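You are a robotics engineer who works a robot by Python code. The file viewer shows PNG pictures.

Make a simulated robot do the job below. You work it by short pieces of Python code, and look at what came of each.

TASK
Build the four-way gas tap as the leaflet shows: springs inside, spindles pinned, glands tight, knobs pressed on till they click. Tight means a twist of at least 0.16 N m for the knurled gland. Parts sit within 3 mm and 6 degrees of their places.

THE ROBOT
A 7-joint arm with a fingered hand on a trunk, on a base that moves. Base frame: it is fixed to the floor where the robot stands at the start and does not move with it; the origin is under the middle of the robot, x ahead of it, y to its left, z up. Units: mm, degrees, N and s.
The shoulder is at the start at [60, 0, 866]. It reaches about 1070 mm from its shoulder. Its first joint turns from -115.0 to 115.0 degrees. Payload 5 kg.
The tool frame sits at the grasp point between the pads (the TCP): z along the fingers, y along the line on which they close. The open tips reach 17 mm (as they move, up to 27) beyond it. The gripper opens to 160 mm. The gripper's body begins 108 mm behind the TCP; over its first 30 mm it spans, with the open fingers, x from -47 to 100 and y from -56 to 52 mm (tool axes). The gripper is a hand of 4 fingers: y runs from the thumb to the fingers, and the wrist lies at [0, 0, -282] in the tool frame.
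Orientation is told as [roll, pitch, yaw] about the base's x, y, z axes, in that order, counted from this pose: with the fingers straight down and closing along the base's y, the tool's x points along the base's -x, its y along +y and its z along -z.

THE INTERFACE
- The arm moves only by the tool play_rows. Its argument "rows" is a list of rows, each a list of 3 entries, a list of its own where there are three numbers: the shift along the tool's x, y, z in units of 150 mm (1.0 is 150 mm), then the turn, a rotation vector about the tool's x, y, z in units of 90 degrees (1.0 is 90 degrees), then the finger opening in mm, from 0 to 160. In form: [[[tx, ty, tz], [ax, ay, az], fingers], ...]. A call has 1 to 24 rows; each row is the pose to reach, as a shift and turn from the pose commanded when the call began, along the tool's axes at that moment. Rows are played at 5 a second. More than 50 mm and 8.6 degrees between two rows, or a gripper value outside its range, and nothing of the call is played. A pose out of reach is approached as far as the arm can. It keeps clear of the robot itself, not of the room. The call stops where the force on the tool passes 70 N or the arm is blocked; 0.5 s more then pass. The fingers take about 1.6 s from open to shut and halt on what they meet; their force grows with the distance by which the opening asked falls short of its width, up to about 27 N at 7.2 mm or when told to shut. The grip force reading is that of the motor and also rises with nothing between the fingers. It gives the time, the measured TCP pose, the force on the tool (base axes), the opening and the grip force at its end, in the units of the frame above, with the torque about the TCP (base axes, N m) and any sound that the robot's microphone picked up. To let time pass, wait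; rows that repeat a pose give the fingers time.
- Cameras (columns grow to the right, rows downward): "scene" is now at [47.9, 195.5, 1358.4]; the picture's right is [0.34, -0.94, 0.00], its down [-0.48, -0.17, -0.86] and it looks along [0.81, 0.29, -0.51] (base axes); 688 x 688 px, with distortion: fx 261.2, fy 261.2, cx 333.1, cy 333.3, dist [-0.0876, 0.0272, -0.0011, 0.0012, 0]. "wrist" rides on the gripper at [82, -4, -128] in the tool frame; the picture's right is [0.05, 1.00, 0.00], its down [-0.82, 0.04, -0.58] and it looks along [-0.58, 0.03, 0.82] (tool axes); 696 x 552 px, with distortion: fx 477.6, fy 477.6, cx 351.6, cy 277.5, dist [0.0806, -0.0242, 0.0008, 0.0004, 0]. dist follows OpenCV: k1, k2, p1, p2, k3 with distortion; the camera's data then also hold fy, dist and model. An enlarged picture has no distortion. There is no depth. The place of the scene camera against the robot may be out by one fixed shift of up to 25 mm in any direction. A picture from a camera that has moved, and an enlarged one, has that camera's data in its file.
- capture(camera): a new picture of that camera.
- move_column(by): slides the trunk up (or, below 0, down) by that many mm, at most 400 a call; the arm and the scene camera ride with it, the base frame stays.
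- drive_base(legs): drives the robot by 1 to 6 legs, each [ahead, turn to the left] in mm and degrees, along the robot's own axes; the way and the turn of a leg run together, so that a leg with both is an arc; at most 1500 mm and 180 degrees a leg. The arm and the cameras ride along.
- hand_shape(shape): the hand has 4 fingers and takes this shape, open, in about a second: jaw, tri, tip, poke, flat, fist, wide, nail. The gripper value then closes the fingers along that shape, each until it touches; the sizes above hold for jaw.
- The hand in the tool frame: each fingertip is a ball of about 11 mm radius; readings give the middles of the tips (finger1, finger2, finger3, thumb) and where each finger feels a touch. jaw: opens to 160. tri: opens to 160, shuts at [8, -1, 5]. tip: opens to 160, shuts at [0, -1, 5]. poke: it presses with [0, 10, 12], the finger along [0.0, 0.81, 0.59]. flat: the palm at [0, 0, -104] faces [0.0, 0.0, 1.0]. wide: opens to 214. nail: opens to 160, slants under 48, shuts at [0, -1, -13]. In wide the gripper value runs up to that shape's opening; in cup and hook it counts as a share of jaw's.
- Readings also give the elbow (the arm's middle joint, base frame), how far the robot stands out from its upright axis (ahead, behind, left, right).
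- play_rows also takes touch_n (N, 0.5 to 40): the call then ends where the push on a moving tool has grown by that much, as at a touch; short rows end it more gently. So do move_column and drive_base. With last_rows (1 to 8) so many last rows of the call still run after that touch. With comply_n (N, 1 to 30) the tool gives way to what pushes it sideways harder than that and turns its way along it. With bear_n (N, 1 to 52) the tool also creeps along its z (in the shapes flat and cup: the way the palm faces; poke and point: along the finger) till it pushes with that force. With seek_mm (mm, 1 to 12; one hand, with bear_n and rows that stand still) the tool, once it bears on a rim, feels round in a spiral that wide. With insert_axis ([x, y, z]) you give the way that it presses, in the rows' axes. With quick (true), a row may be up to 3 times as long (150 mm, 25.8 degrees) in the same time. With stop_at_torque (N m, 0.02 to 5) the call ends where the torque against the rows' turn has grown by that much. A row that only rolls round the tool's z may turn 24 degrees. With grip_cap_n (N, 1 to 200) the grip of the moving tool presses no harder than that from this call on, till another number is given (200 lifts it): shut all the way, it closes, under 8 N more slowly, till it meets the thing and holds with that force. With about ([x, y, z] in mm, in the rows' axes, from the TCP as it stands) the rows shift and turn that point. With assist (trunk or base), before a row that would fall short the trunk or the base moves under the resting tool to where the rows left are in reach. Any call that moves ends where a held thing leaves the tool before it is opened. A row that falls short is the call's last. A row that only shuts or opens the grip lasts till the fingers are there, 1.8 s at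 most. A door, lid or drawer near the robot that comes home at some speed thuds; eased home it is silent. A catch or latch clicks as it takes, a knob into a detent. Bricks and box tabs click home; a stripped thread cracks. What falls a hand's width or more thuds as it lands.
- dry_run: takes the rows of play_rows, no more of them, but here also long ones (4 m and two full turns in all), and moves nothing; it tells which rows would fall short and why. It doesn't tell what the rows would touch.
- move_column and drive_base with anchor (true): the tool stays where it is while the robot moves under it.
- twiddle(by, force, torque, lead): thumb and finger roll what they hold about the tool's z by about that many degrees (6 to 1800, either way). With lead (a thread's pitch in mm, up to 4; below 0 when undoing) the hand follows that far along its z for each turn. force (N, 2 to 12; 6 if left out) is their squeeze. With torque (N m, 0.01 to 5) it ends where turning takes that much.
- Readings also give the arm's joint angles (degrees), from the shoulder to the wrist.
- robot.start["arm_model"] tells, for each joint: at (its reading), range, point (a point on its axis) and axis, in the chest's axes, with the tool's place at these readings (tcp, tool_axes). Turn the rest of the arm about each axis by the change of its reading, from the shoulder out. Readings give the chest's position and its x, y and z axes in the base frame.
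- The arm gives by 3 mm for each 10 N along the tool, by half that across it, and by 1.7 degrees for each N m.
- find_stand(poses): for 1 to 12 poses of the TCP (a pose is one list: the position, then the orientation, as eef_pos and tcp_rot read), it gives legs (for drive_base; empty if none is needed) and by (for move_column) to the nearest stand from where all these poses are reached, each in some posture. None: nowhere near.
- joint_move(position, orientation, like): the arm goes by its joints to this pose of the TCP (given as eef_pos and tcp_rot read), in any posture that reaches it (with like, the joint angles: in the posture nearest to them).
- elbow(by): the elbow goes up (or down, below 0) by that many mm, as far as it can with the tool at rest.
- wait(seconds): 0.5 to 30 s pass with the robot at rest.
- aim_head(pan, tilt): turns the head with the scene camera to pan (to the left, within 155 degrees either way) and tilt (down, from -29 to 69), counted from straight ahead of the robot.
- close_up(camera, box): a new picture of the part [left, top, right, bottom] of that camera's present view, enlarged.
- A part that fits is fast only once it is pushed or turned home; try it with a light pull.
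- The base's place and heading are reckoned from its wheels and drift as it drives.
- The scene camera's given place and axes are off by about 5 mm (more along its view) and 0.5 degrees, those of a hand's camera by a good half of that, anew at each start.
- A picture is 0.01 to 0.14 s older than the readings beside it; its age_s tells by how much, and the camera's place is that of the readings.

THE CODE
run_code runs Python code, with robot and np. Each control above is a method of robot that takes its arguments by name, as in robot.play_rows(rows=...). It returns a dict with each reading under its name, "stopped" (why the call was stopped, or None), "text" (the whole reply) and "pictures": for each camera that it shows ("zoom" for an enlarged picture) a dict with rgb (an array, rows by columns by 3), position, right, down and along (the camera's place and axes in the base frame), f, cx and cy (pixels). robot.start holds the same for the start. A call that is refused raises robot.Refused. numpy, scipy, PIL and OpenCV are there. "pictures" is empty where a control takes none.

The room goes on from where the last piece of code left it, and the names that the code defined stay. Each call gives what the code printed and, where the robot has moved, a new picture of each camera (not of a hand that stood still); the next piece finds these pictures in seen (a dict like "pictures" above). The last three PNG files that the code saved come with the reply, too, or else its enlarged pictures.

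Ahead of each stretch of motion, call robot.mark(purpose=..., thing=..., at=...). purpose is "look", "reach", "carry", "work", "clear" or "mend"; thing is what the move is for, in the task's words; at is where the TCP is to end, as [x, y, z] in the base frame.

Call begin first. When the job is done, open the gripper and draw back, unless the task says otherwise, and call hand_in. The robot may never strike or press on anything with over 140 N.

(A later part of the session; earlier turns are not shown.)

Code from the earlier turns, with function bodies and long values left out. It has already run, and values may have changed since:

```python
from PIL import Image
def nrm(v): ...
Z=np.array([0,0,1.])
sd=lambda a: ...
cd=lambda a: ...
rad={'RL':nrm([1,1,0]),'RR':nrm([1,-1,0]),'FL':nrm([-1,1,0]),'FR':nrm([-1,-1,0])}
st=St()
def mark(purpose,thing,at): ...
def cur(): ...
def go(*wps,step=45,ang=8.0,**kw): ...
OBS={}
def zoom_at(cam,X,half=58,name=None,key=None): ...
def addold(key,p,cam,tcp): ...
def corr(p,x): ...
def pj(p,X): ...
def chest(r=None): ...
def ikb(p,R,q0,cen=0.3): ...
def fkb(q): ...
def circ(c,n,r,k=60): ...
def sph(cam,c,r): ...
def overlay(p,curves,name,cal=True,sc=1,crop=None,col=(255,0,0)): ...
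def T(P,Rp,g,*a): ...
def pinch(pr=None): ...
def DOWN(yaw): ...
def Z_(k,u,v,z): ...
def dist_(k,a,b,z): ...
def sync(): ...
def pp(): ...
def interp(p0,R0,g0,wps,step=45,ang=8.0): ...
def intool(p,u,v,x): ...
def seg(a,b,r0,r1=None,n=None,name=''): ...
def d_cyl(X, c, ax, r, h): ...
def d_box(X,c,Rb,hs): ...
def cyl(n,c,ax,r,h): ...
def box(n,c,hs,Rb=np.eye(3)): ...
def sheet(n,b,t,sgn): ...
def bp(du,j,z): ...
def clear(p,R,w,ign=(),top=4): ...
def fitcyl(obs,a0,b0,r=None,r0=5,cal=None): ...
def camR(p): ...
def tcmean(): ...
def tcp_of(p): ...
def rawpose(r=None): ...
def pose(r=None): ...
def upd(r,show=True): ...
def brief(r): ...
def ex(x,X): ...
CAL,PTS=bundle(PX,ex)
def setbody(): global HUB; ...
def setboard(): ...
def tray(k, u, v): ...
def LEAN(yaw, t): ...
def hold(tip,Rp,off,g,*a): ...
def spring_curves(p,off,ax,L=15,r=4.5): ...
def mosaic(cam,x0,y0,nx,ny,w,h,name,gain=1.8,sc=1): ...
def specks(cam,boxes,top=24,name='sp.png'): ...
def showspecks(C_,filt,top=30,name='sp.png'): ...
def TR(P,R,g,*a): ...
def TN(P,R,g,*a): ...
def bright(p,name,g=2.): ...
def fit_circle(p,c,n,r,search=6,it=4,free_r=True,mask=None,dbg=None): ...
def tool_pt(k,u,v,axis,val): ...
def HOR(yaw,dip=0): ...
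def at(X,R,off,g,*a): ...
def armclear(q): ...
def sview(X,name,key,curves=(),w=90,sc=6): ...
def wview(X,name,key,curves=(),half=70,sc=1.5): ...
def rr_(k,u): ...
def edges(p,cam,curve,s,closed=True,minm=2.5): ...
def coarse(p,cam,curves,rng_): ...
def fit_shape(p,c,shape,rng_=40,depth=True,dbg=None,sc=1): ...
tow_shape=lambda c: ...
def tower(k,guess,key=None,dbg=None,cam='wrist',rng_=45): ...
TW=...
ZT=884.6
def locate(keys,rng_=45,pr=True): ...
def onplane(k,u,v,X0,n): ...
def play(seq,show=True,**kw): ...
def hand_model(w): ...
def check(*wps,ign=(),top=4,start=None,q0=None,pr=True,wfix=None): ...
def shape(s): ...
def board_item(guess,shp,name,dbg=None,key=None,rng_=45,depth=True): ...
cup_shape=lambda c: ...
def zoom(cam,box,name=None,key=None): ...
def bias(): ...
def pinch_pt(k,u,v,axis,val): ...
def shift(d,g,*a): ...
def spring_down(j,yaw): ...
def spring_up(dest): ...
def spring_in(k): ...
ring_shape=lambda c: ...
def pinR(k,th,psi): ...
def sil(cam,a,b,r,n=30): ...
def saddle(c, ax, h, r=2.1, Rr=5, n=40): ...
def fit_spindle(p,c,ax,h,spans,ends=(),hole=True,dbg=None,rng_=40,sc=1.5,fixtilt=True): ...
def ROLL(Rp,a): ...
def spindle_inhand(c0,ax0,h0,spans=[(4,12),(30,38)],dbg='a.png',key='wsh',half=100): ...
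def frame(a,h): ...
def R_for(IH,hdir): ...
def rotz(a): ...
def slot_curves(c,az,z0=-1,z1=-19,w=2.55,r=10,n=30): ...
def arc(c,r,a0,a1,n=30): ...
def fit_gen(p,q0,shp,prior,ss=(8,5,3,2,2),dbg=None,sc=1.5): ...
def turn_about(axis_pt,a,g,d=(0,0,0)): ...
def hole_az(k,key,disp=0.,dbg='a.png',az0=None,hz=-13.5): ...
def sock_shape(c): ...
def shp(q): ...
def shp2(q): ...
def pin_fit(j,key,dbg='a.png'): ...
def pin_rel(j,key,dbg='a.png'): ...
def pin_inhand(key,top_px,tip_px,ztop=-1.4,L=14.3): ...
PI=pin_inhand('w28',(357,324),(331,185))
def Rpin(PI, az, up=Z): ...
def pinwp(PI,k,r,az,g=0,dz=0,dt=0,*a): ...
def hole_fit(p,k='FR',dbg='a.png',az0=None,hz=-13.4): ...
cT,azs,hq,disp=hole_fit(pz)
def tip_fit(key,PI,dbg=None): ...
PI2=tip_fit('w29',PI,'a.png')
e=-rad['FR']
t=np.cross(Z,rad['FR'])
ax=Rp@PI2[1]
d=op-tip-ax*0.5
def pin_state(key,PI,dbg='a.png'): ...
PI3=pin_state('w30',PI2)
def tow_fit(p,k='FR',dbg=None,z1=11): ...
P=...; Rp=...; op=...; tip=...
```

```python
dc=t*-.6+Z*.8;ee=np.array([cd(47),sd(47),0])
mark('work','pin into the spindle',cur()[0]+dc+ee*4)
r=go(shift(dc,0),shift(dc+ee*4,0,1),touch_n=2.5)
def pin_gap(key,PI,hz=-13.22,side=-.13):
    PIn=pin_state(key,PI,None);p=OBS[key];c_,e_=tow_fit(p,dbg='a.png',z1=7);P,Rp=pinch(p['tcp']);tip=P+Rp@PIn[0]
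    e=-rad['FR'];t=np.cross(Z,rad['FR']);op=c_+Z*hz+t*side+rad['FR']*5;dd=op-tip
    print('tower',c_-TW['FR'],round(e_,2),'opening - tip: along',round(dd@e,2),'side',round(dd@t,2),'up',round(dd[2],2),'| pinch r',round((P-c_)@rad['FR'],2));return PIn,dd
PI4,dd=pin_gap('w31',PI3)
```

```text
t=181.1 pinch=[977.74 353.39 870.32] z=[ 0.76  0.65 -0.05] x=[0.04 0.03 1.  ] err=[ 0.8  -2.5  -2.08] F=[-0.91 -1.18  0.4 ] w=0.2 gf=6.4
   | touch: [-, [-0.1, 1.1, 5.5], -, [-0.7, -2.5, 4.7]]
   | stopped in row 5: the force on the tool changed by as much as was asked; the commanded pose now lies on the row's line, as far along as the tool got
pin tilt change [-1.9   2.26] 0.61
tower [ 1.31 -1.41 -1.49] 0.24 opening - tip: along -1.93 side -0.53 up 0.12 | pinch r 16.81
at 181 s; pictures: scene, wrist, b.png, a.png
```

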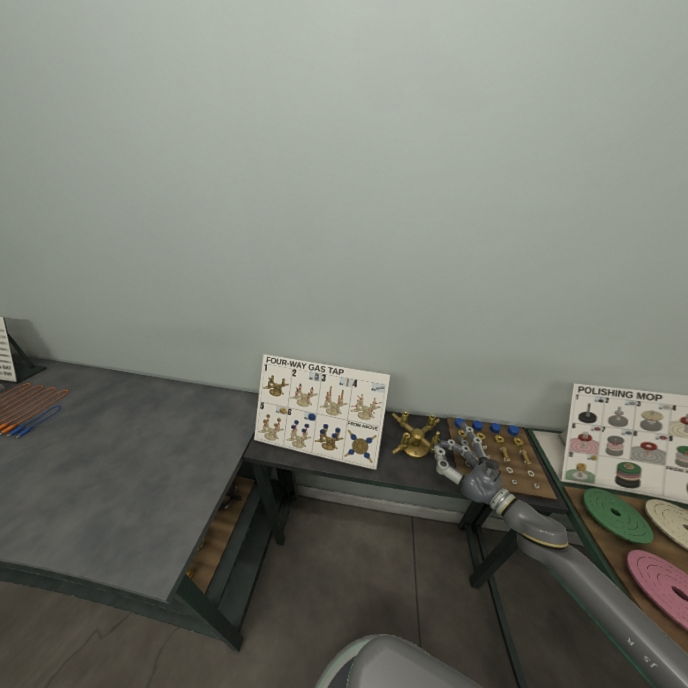

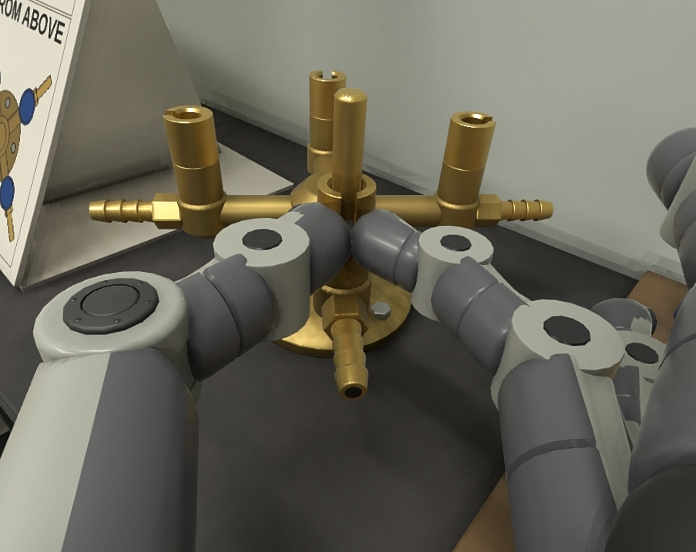

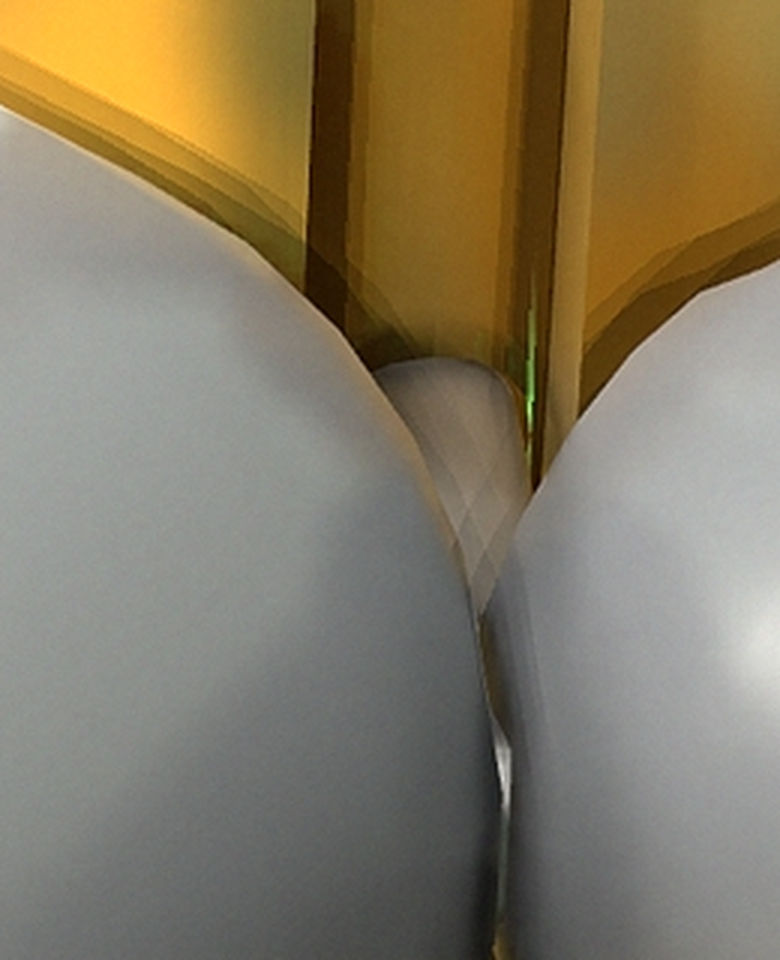

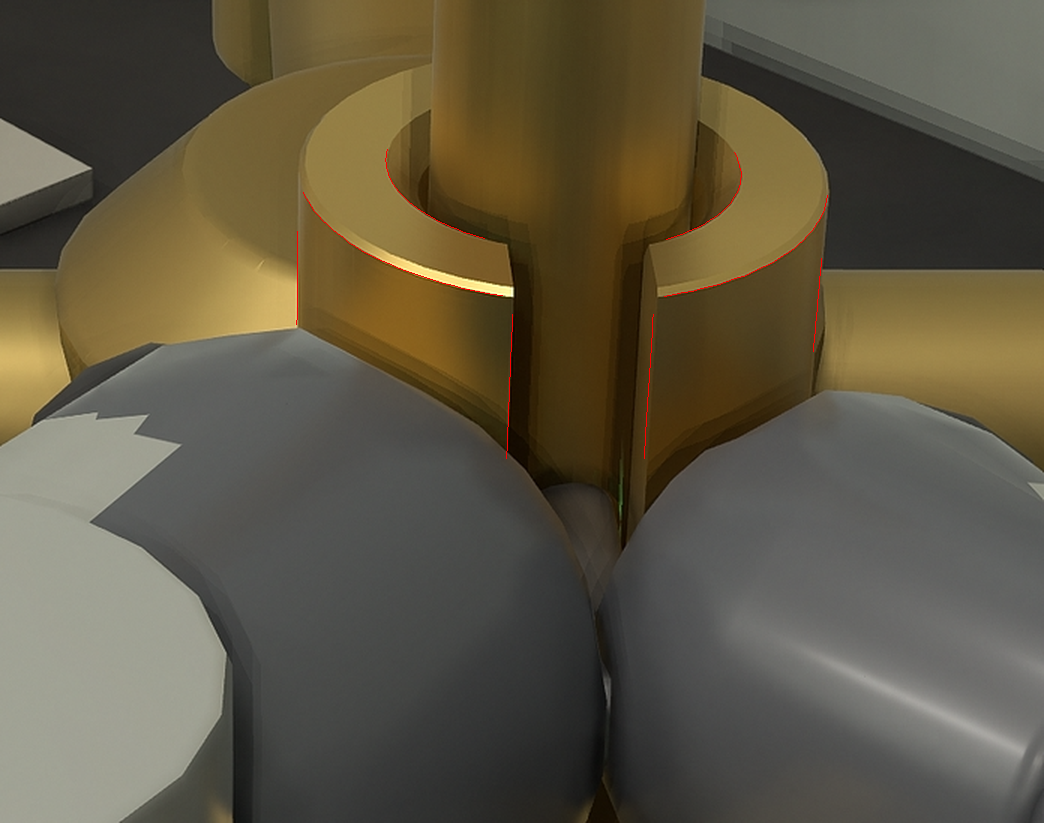

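```python
r=go(shift(ee*4,0,1),touch_n=5)
PI5,dd=pin_gap('w32',PI4)
print(st.r['fingertips'])
```

```text
t=182.6 pinch=[978.67 354.41 872.29] z=[ 0.76  0.65 -0.05] x=[0.04 0.03 1.  ] err=[-0.45 -3.8  -0.11] F=[-1.76 -1.22 -0.3 ] w=0.2 gf=6.1
   | touch: [-, [0.0, 2.1, 5.6], -, [0.0, -2.5, 5.1]]
   | stopped in row 4: the force on the tool changed by as much as was asked; the commanded pose now lies on the row's line, as far along as the tool got
pin tilt change [0.43 1.07] 0.59
tower [ 1.56 -0.91  0.64] 0.26 opening - tip: along -2.79 side -0.95 up 0.17 | pinch r 15.95
[[29.3, 95.5, 4.2], [0.6, 9.0, 6.2], [-30.0, 97.1, 4.2], [-0.6, -13.9, 3.6]]
at 183 s; pictures: scene, wrist, b.png, a.png
```

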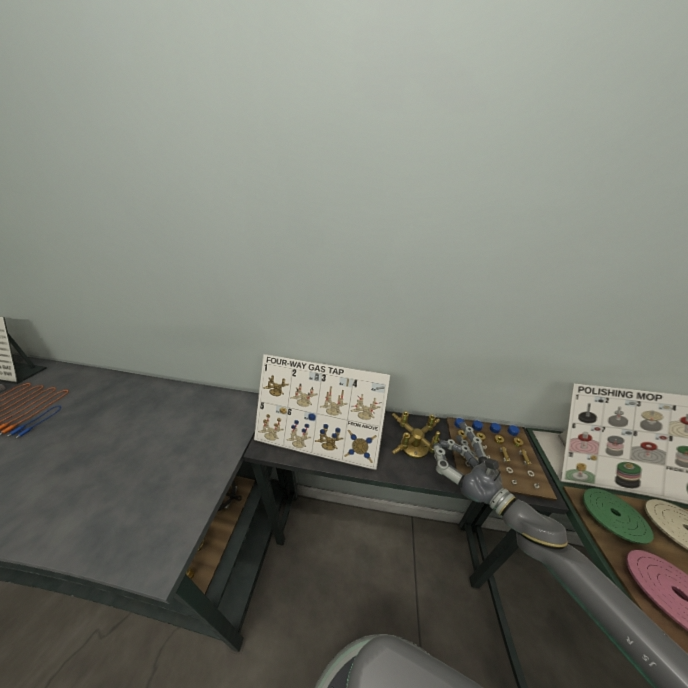

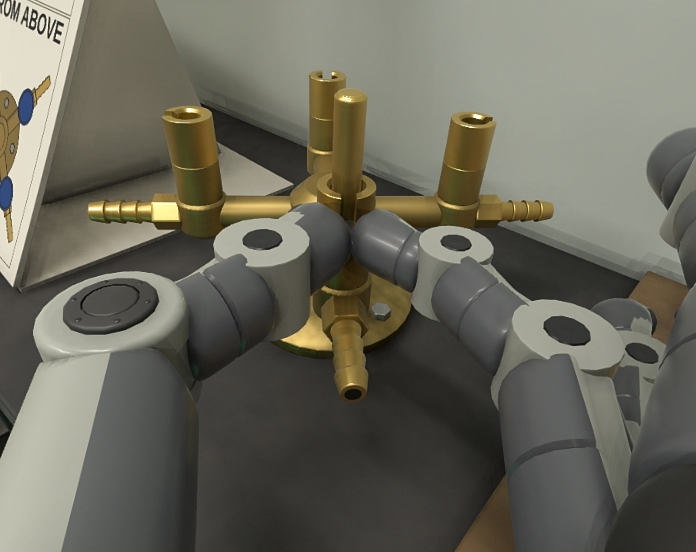

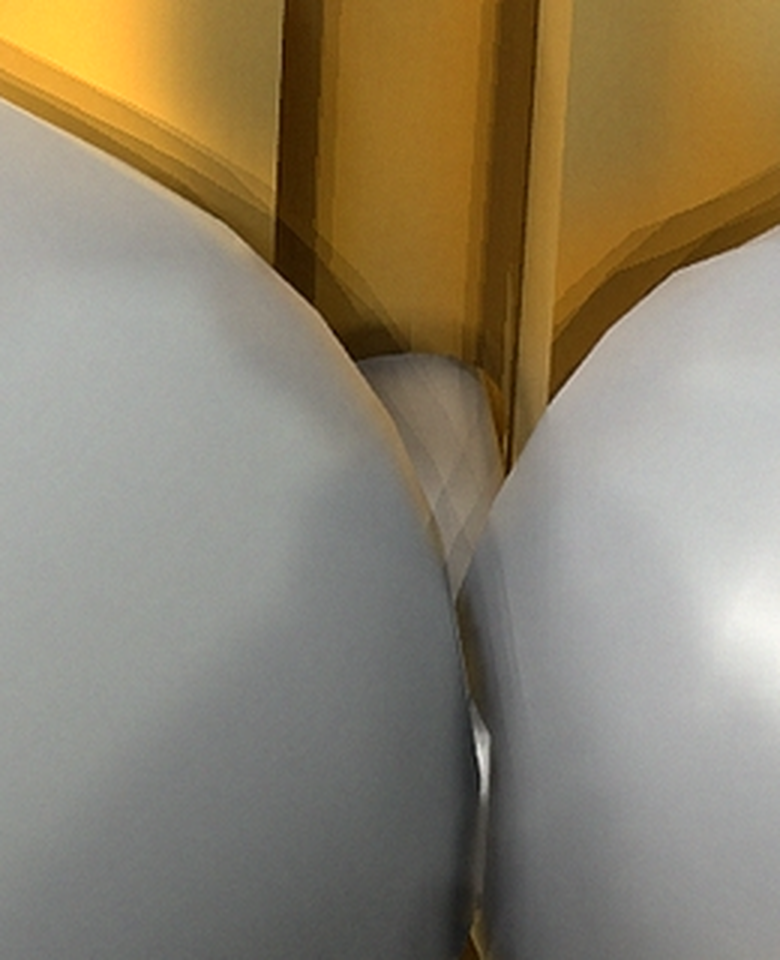

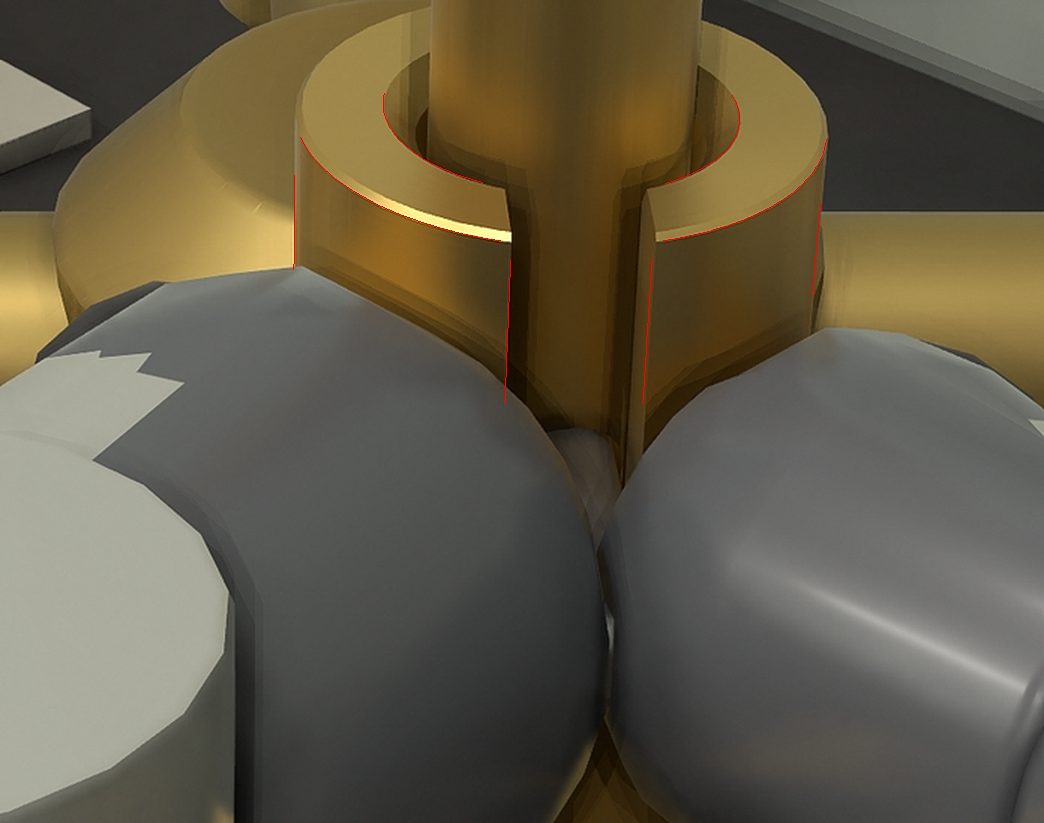

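```python
w=shift(ee*2,0);r=play([shift(ee*1,0),w,w,w])
PI6,dd=pin_gap('w33',PI5)
print(st.r['text'])
```

```text
t=183.5 pinch=[978.78 354.69 871.29] z=[ 0.76  0.65 -0.05] x=[0.04 0.03 1.  ] err=[ 0.5  -2.62 -1.12] F=[-3.73 -4.05  0.8 ] w=0.2 gf=6.2
   | mean force: [-2.0, -4.86, 0.06]
   | touch: [-, [1.8, 3.2, 7.9], -, [0.4, -3.6, 7.3]]
pin tilt change [-2.42  0.35] 0.9
tower [ 1.07 -1.03 -0.62] 0.25 opening - tip: along -3.46 side -1.19 up 0.54 | pinch r 15.25
clock: 183.5
eef_pos: [819.7, 634.3, 872.4]
tcp_rot: [2.8, 87.2, -119.7]
force: [-2.3, -5.0, 0.8]
mean force: [-2.0, -4.86, 0.06]
moment: [-0.01, 0.02, -0.01]
grip_width: 0.2
finger_force: 6.2
shape: tip
fingertips: [[29.3, 95.5, 4.2], [0.6, 10.0, 5.5], [-30.0, 97.1, 4.2], [-0.6, -13.9, 3.6]]
touch: [-, [1.8, 3.2, 7.9], -, [0.4, -3.6, 7.3]]
joint angles: [89.7, 105.2, 70.6, 123.0, -6.1, 14.0, -25.5]
elbow: [375.5, 143.0, 952.3]
joints allow a turn about the tool's z of: [280.0, -70.0]
trunk travel left (down, up): [-675.0, 315.0]
robot x, y, heading: [220.7, 492.1, 8.8]
stands out: [705.0, 302.0, 345.0, 454.0]
chest position: [219.9, 491.9, 1065.1]
chest axes: [[0.9882, 0.153, 0.0002], [-0.153, 0.9882, 0.0005], [-0.0001, -0.0005, 1.0]]
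head pan, tilt: [19.8, 30.9]
at 184 s; pictures: scene, wrist, b.png, a.png
```

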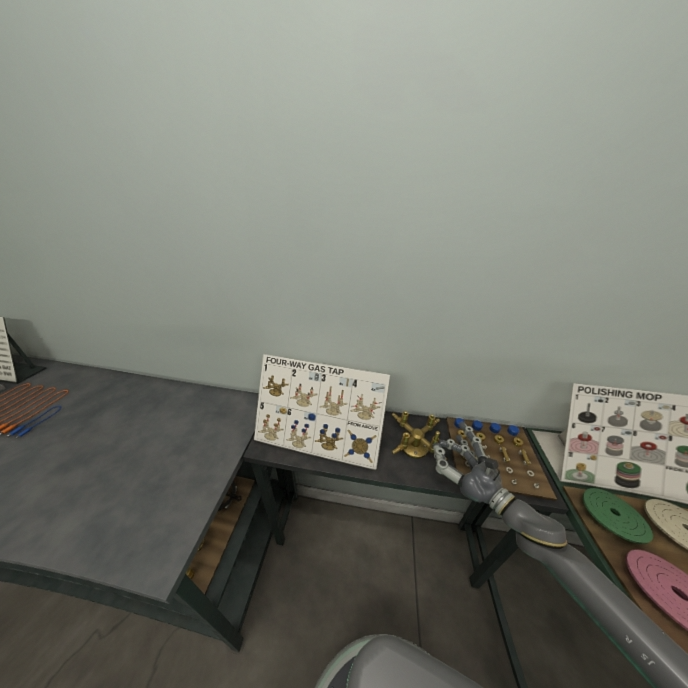

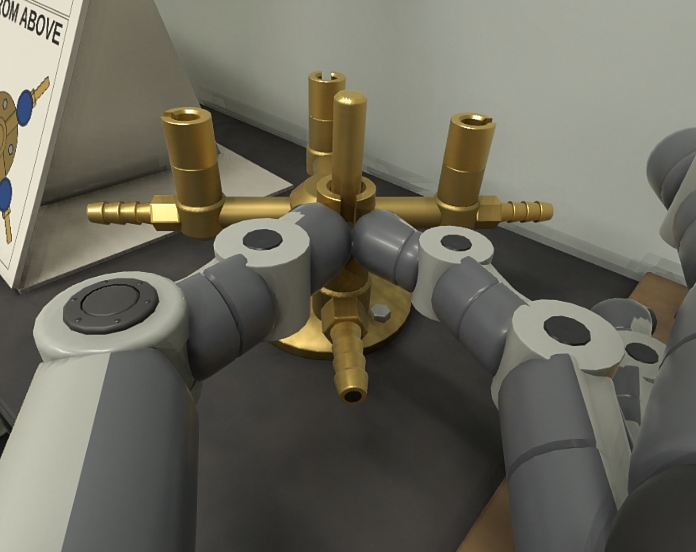

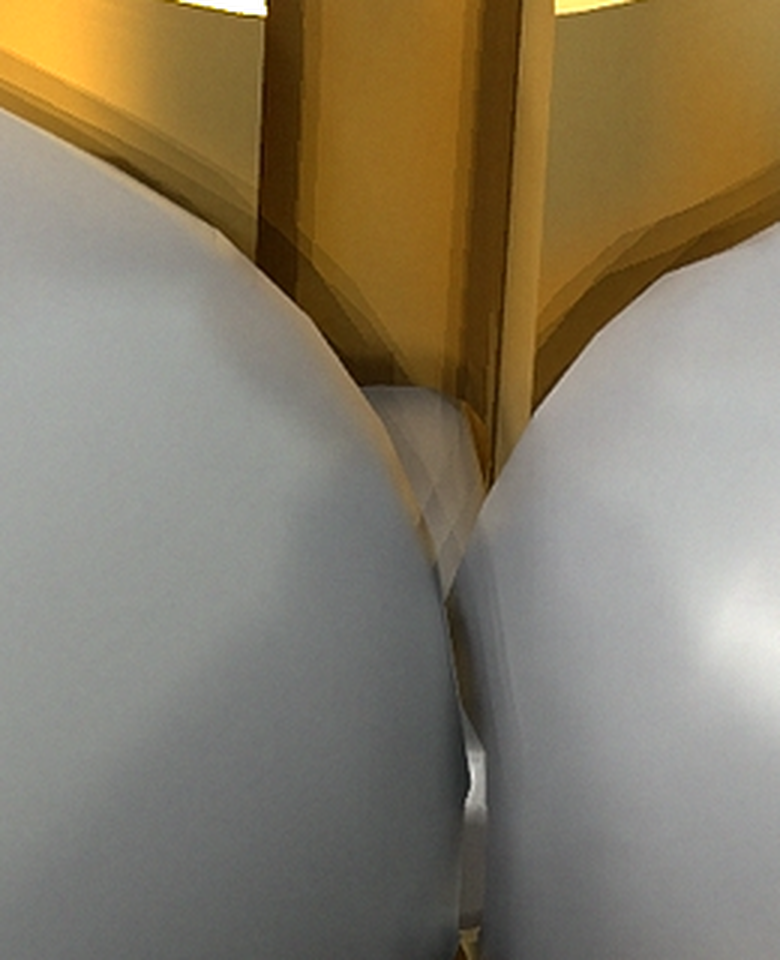

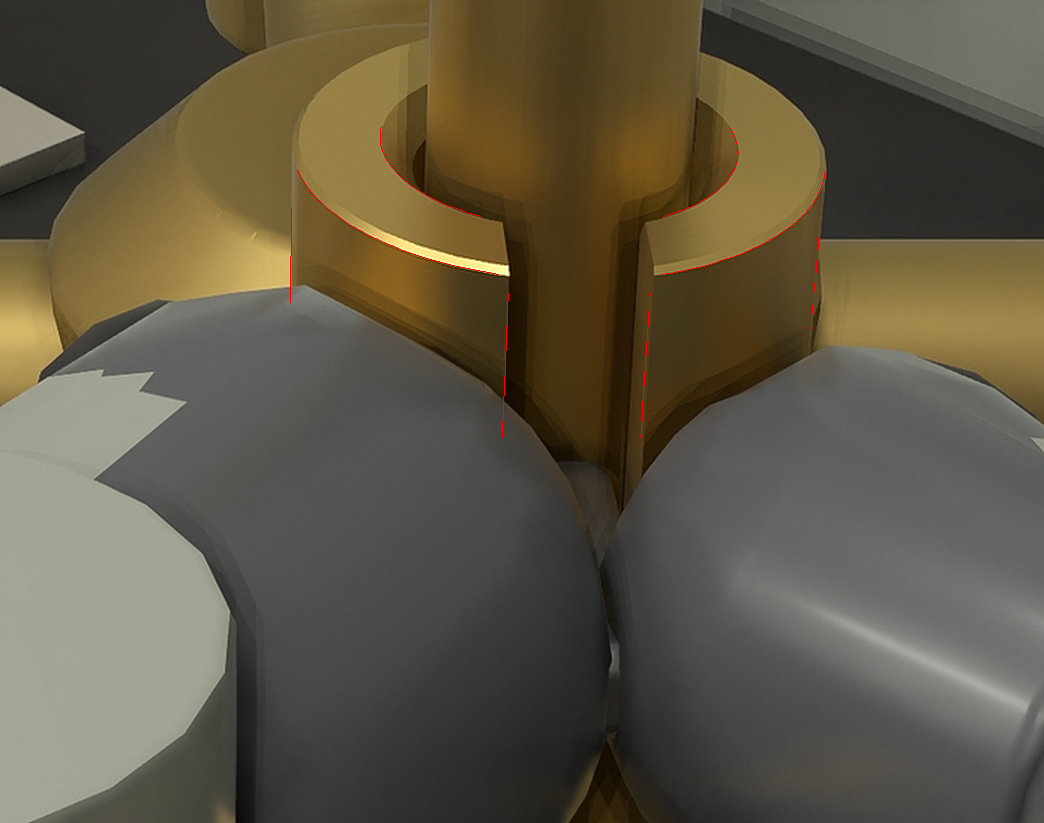

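```python
mark('work','pin into the spindle',cur()[0]-ee*10)
r=play([shift(ee*0,9),shift(-ee*2,9),shift(-ee*10.5,9)])
def pin_out(key,k='FR',dbg='a.png',r0=17.7,hz=-13.3):
    p=zoom_at('wrist',TW[k]-[0,0,9]+rad[k]*4,58,None,key);cam=corr(p,CAL);c_,e_=tow_fit(p,k,z1=9);P,Rp=pinch(p['tcp'])
    r_=rad[k];t=np.cross(Z,r_);o=c_+Z*hz+r_*4.5
    def geo(q):
        ax=nrm(r_+t*q[1]/57.3+Z*q[2]/57.3);return o+t*q[3]+ax*(q[0]-4.5),ax
    def shp(q):
        en,ax=geo(q);return sil(cam,en-ax*9,en-ax*1.2,2,20)+[circ(en-ax*.9,ax,2,40),circ(en,ax,1.15,24)]
    return p,cam,c_,geo,shp
p,cam,c_,geo,shp=pin_out('w34');overlay(p,shp([17.7,0,0,0]),'a.png',sc=1.5);bright(p,'b.png')
pz=zoom_at('scene',TW['FR'],58,'c.png','s34')
```

```text
t=186.1 pinch=[971.57 351.15 872.49] z=[ 0.76  0.65 -0.05] x=[0.04 0.03 1.  ] err=[0.45 1.52 0.08] F=[ 0.69  0.83 -0.3 ] w=8.1 gf=0.0
at 186 s; pictures: scene, wrist, a.png, b.png, c.png
```

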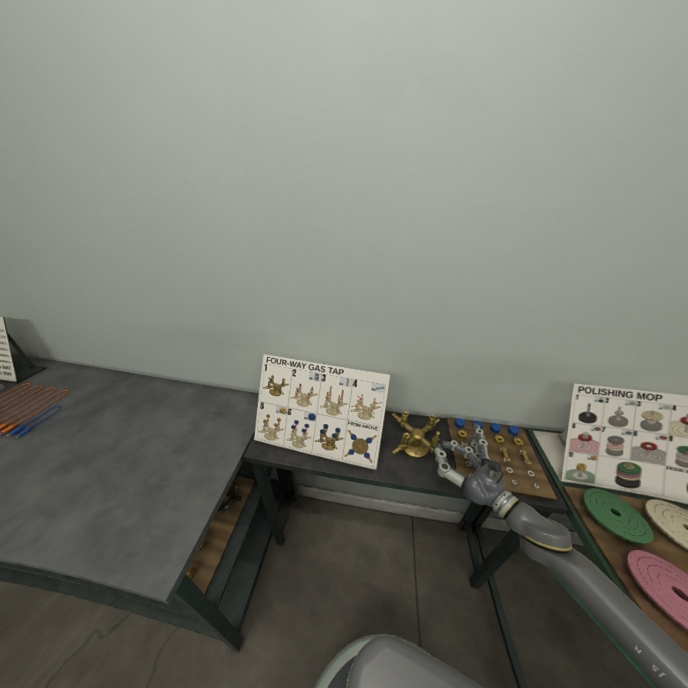

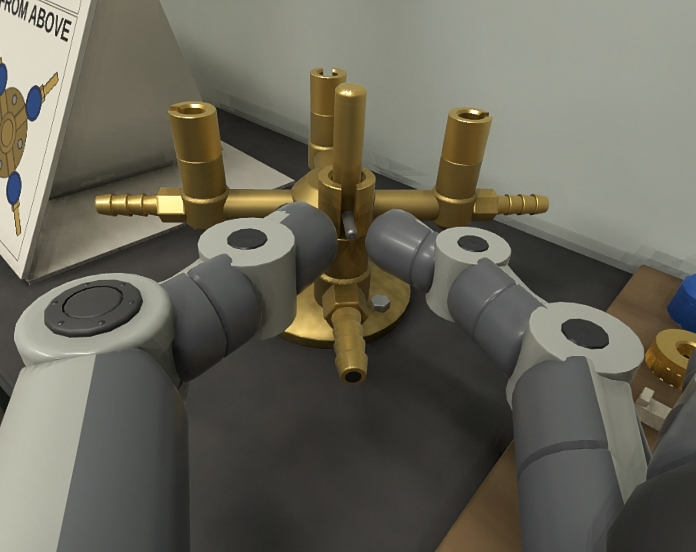

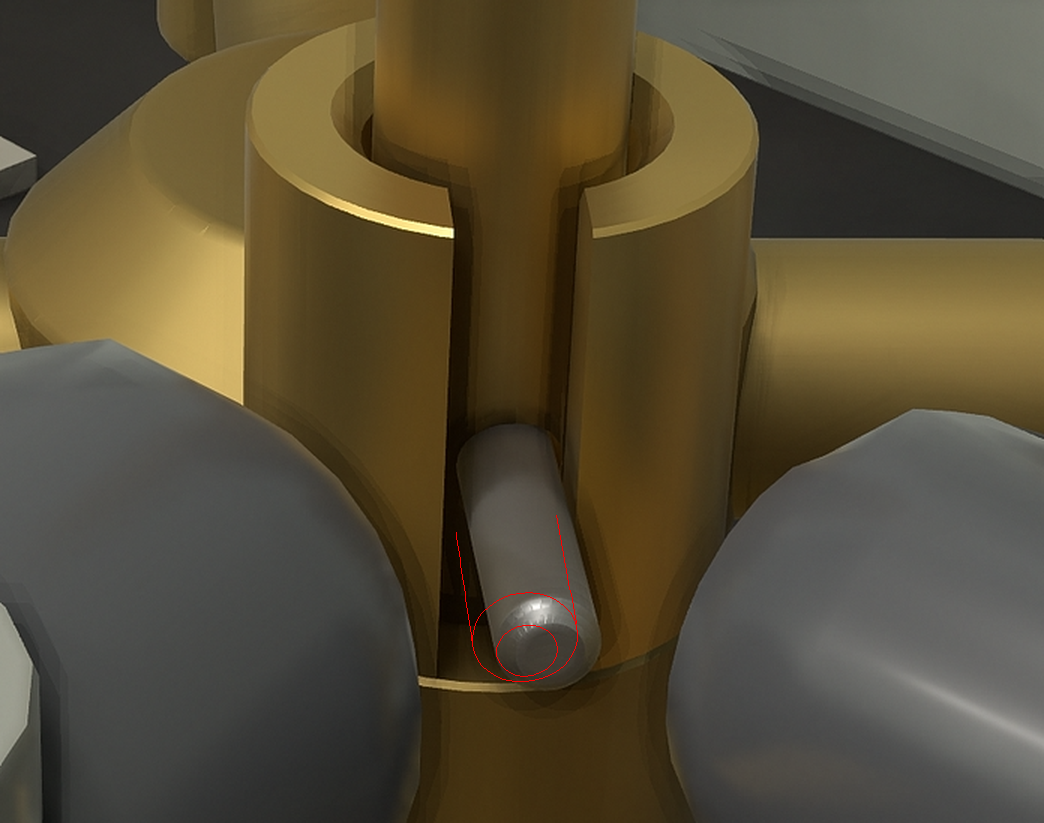

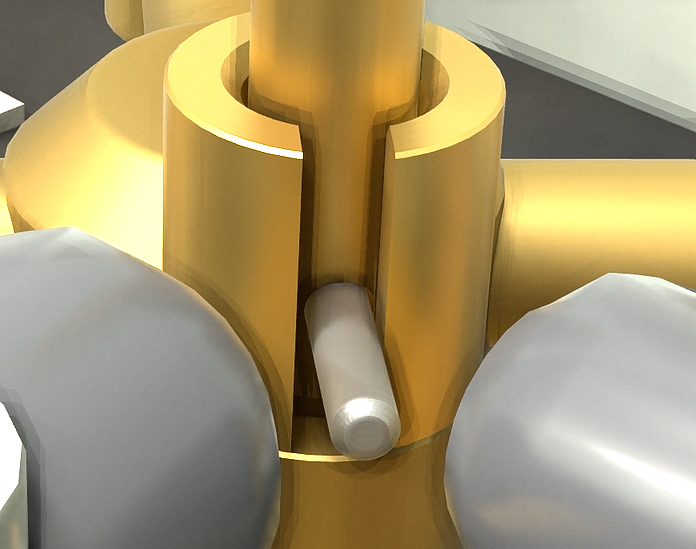

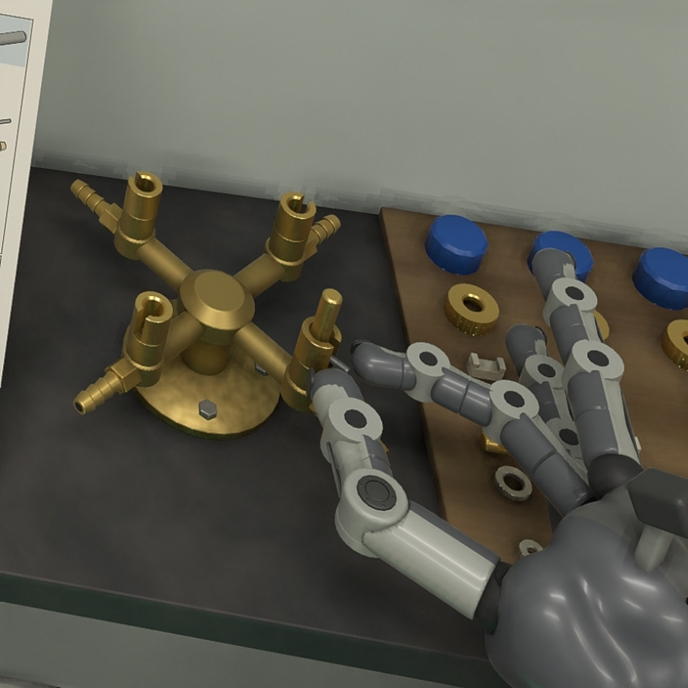

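```python
q,e_=fit_gen(p,[17.8,4,0,0],shp,[.05,.05,.6,.5],ss=(10,6,3,2),dbg='a.png');print(q,e_)
en,axp=geo(q);P,Rp=pinch(p['tcp']);print('end - pinch: along',(en-P)@e,'side',(en-P)@t,'up',(en-P)[2],'| pinch r',(P-c_)@rad['FR'],'pinch frame',Rp.T@(en-P))
```

```text
[19.62  1.14  3.74  0.36] 0.23236556156774926
end - pinch: along 3.406254655349455 side 1.2614907486052311 up 0.29148325090295657 | pinch r 22.98995255482681 pinch frame [0.46 1.01 3.47]
at 186 s; pictures: a.png
```

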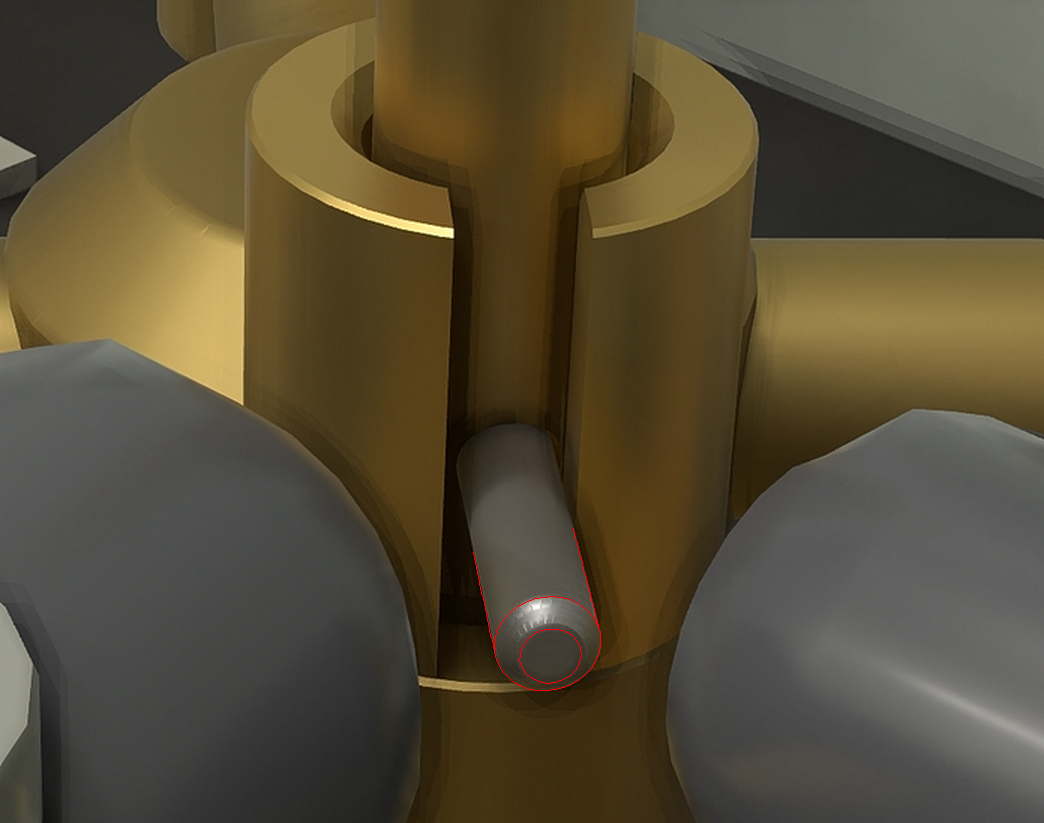

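```python
ps=OBS['s34'];cs_=corr(ps,CAL)
cR,u_,e_,s_=fit_shape(ps,TW['RR'],tow_shape,10,depth=False);cL,u_,e_,s_=fit_shape(ps,TW['FL'],tow_shape,10,depth=False);print(cR-TW['RR'],cL-TW['FL'])
SOFF=(cR-TW['RR']+cL-TW['FL'])/2
q1,e_=fit_gen(p,[17.7,2,-1.5,0.3],shp,[30,.05,.05,.5],ss=(10,6,3,2));print(q1,e_)
mv=lambda cv:[a-c_+TW['FR']+SOFF for a in cv]
u,v=pj(cs_,TW['FR']);cr=(int(u-25),int(v-15),int(u+45),int(v+45))
overlay(ps,mv([geo(q1)[0][None],geo(q)[0][None]])+[circ(TW['FR']+SOFF,Z,10)],'a.png',sc=14,crop=cr)
```

```text
[0.32 3.07 1.5 ] [0.15 2.64 1.06]
[19.6   1.15  3.7   0.36] 0.22200271852795936
at 186 s; pictures: a.png
```

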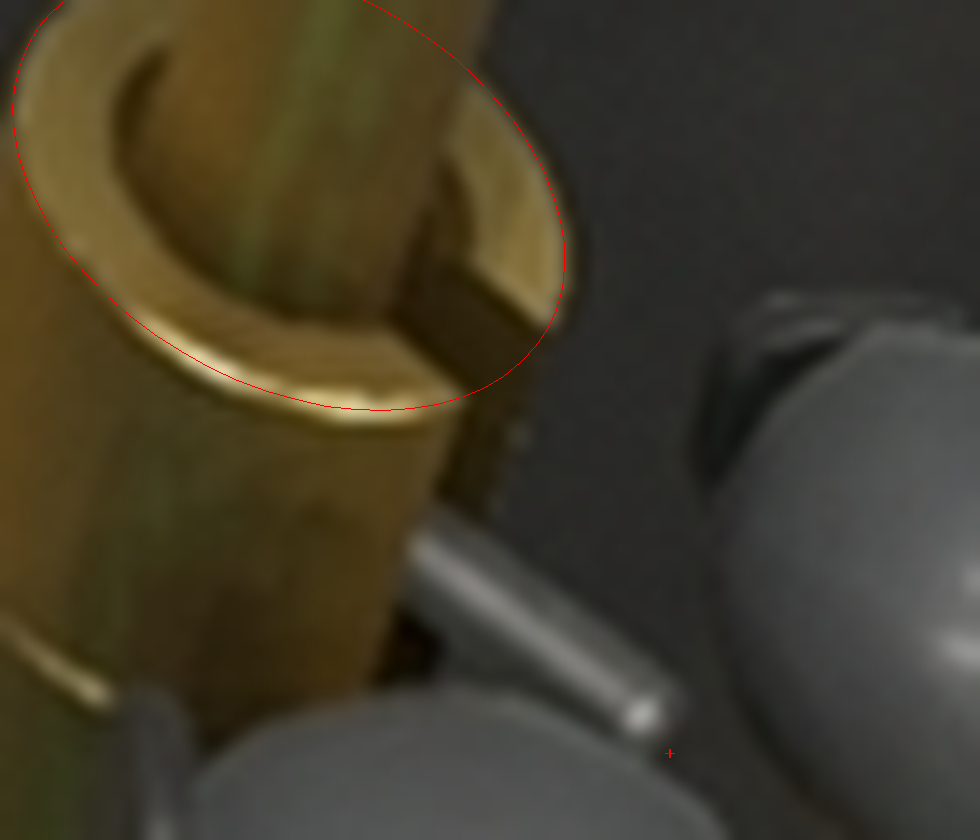

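```python
ee=np.array([cd(47),sd(47),0]);dc=t*.3-Z*.4
r=play([shift(dc,0),shift(dc,0)]+[shift(dc+ee*s,0) for s in(1,2,3,3)])
p,cam,c_,geo,shp=pin_out('w35');bright(p,'b.png');P,Rp=pinch(p['tcp']);print('pinch r',(P-c_)@rad['FR'],(P-c_)@t,(P-c_)[2]);print(st.r['fingertips'])
ps=zoom_at('scene',TW['FR'],58,None,'s35');u,v=pj(corr(ps,CAL),TW['FR']);overlay(ps,[circ(TW['FR']+SOFF,Z,10)],'a.png',sc=14,crop=(int(u-25),int(v-15),int(u+45),int(v+45)))
```

```text
t=187.9 pinch=[973.04 349.04 871.98] z=[ 0.76  0.65 -0.05] x=[0.04 0.04 1.  ] err=[-0.34 -2.57 -0.02] F=[-4.39 -4.15 -0.2 ] w=0.1 gf=4.6
pinch r 23.68613326384939 0.20787506214434123 -12.59564415450393
[[29.1, 107.1, -0.3], [0.4, 5.2, 4.5], [-30.4, 103.9, -0.2], [0.0, -10.2, 2.6]]
at 188 s; pictures: scene, wrist, b.png, a.png
```

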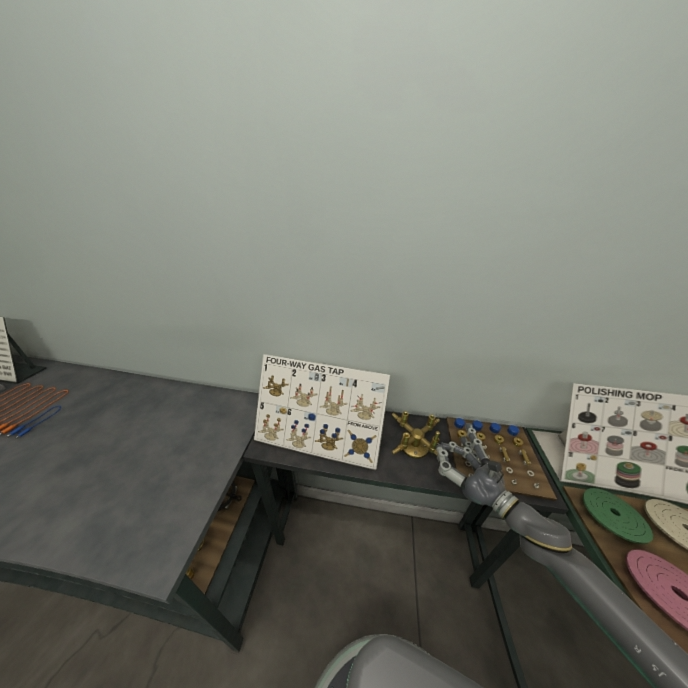

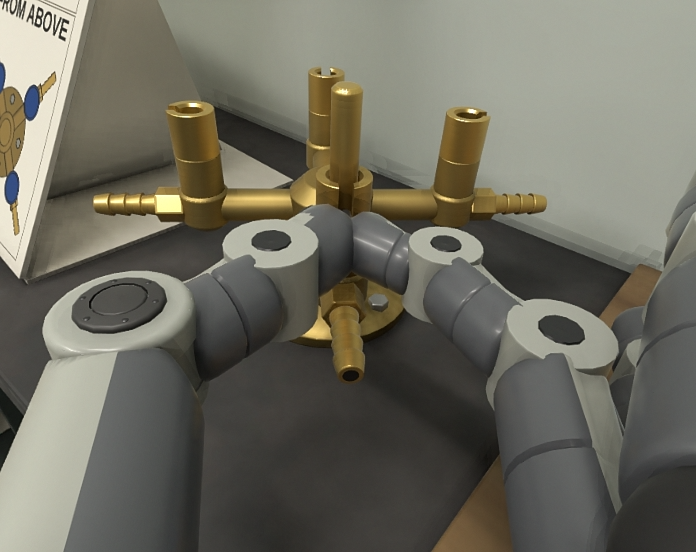

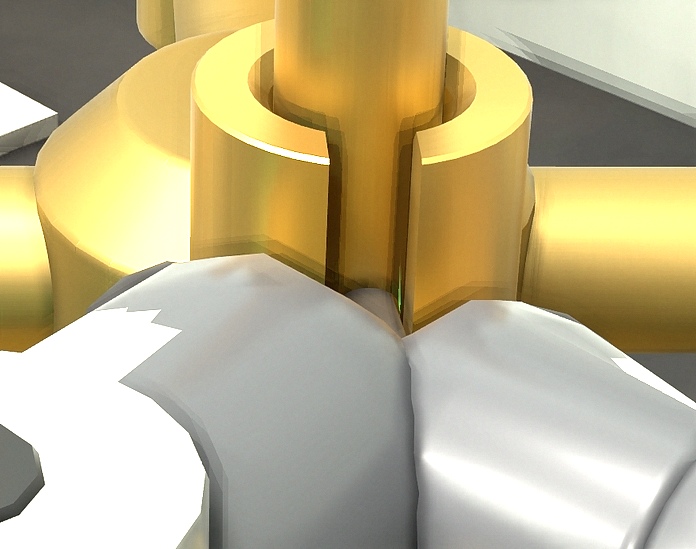

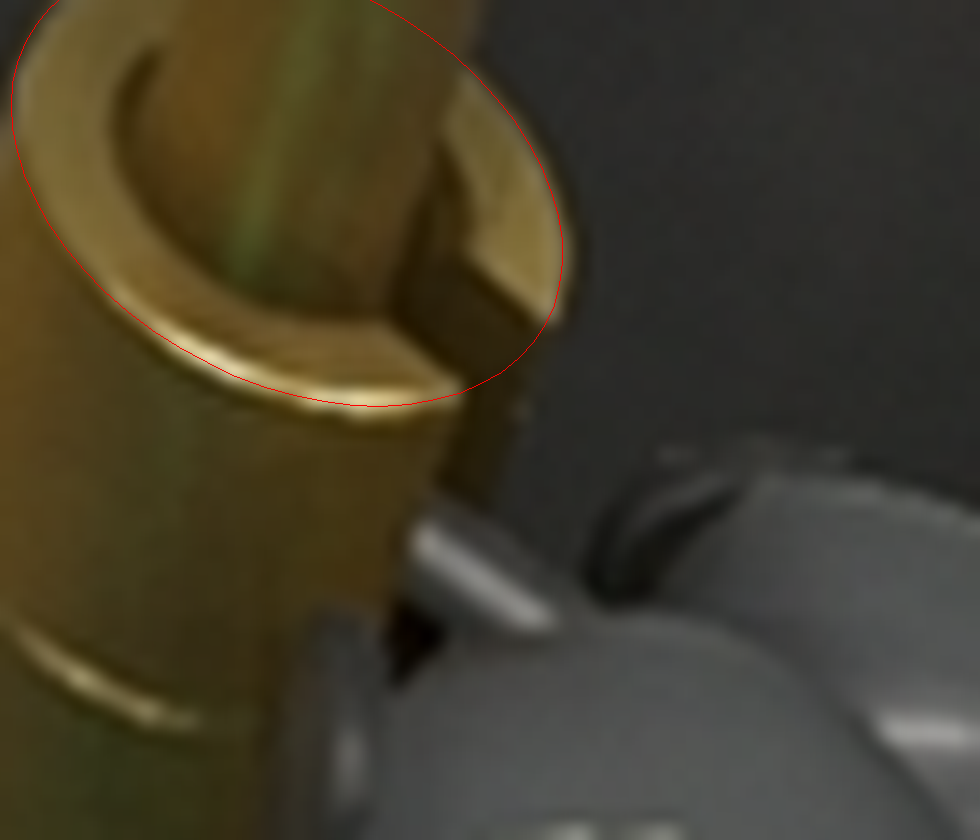

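```python
st.idle=125
cyl('pinFR',TW['FR']-[0,0,13.3],rad['FR'],2,17)
P,Rp=pinch(cur());GZ=22.5
Rg=ROLL(DOWN(135),-2)
wps=[T(P-ee*14+Z*2,Rp,8),T([958,340,915],HOR(60,35),20),T([975,355,940],HOR(95,70),20),T(TW['FR']+Z*(29.5+22),Rg,20)]
q=check(*wps,ign=('pinFR',))
w1=[T(TW['FR']+Z*GZ,Rg,20),T(TW['FR']+Z*(GZ+35),Rg,6)]
q=check(*w1,start=wps[-1][:2],q0=q,ign=('SFR',))
st.idle=100
for yw in(-45,):
    w2=[T([1005,385,ZT+GZ+40],DOWN(80),6),T([1040,420,ZT+GZ+40],DOWN(15),6),T(TW['RL']+Z*(GZ+33),ROLL(DOWN(yw),-2),6),T(TW['RL']+Z*GZ,ROLL(DOWN(yw),-2),6)]
    q2=check(*w2,start=w1[-1][:2],q0=q,ign=('SFR','pinFR'),top=6)
st.idle=125
```

```text
clear [(7.7, 'SFR', 'fingernail', 24), (10.1, 'towFR', 'fingernail', 0), (19.0, 'nutFR', 'thumbtip', 0), (20.5, 'towbFR', 'thumbtip', 0)] of 46 | arm (105.5, 'green') q [ 37.  40.  59.  95. -55.  75. -42.] margin 20 ikerr 0.0
clear [(12.8, 'towFR', 'fingernail', 3), (20.7, 'pinFR', 'thumbnail', 3), (40.1, 'towRL', 'f3', 3), (42.7, 'leaflet', 'f1', 8)] of 8 | arm (147.8, 'wall') q [ 36.  40.  59.  96. -57.  74. -42.] margin 50 ikerr 0.0
clear [(1.4, 'wall', 'cam', 55), (8.6, 'towRL', 'fingernail', 66), (16.4, 'leaflet', 'palm', 66), (28.6, 'towFR', 'f3in', 66), (37.7, 'towRR', 'f1in', 66), (37.8, 'towFL', 'f3in', 66)] of 66 | arm (39.9, 'wall') q [ -1.  46.  24.  71. -44.  83. 129.] margin 43 ikerr 0.0
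at 188 s; pictures: none, as the robot has not moved
```

```python
Rg=ROLL(DOWN(128),-2)
wps=[T(P-ee*14+Z*2,Rp,8),T([960,342,925],HOR(60,35),20),T([978,357,945],HOR(95,70),20),T(TW['FR']+Z*(29.5+20),Rg,20)]
q=check(*wps,ign=('pinFR',))
mark('reach','spindle with its pin',TW['FR']+Z*GZ)
go(*wps)
pz=zoom_at('wrist',TW['FR']+Z*5,80,None,'w36');bright(pz,'a.png',1.5)
```

```text
clear [(10.1, 'towFR', 'fingernail', 0), (12.6, 'SFR', 'fingernail', 23), (19.0, 'nutFR', 'thumbtip', 0), (20.5, 'towbFR', 'thumbtip', 0)] of 44 | arm (105.5, 'green') q [ 37.  40.  58.  95. -53.  75. -34.] margin 20 ikerr 0.0
t=192.1 pinch=[989.77 368.14 934.21] z=[ 0.03  0.02 -1.  ] x=[-0.61  0.79 -0.  ] err=[1.45 1.43 0.11] F=[ 0.19 -0.38 -0.2 ] w=19.5 gf=0.1
at 192 s; pictures: scene, wrist, a.png
```

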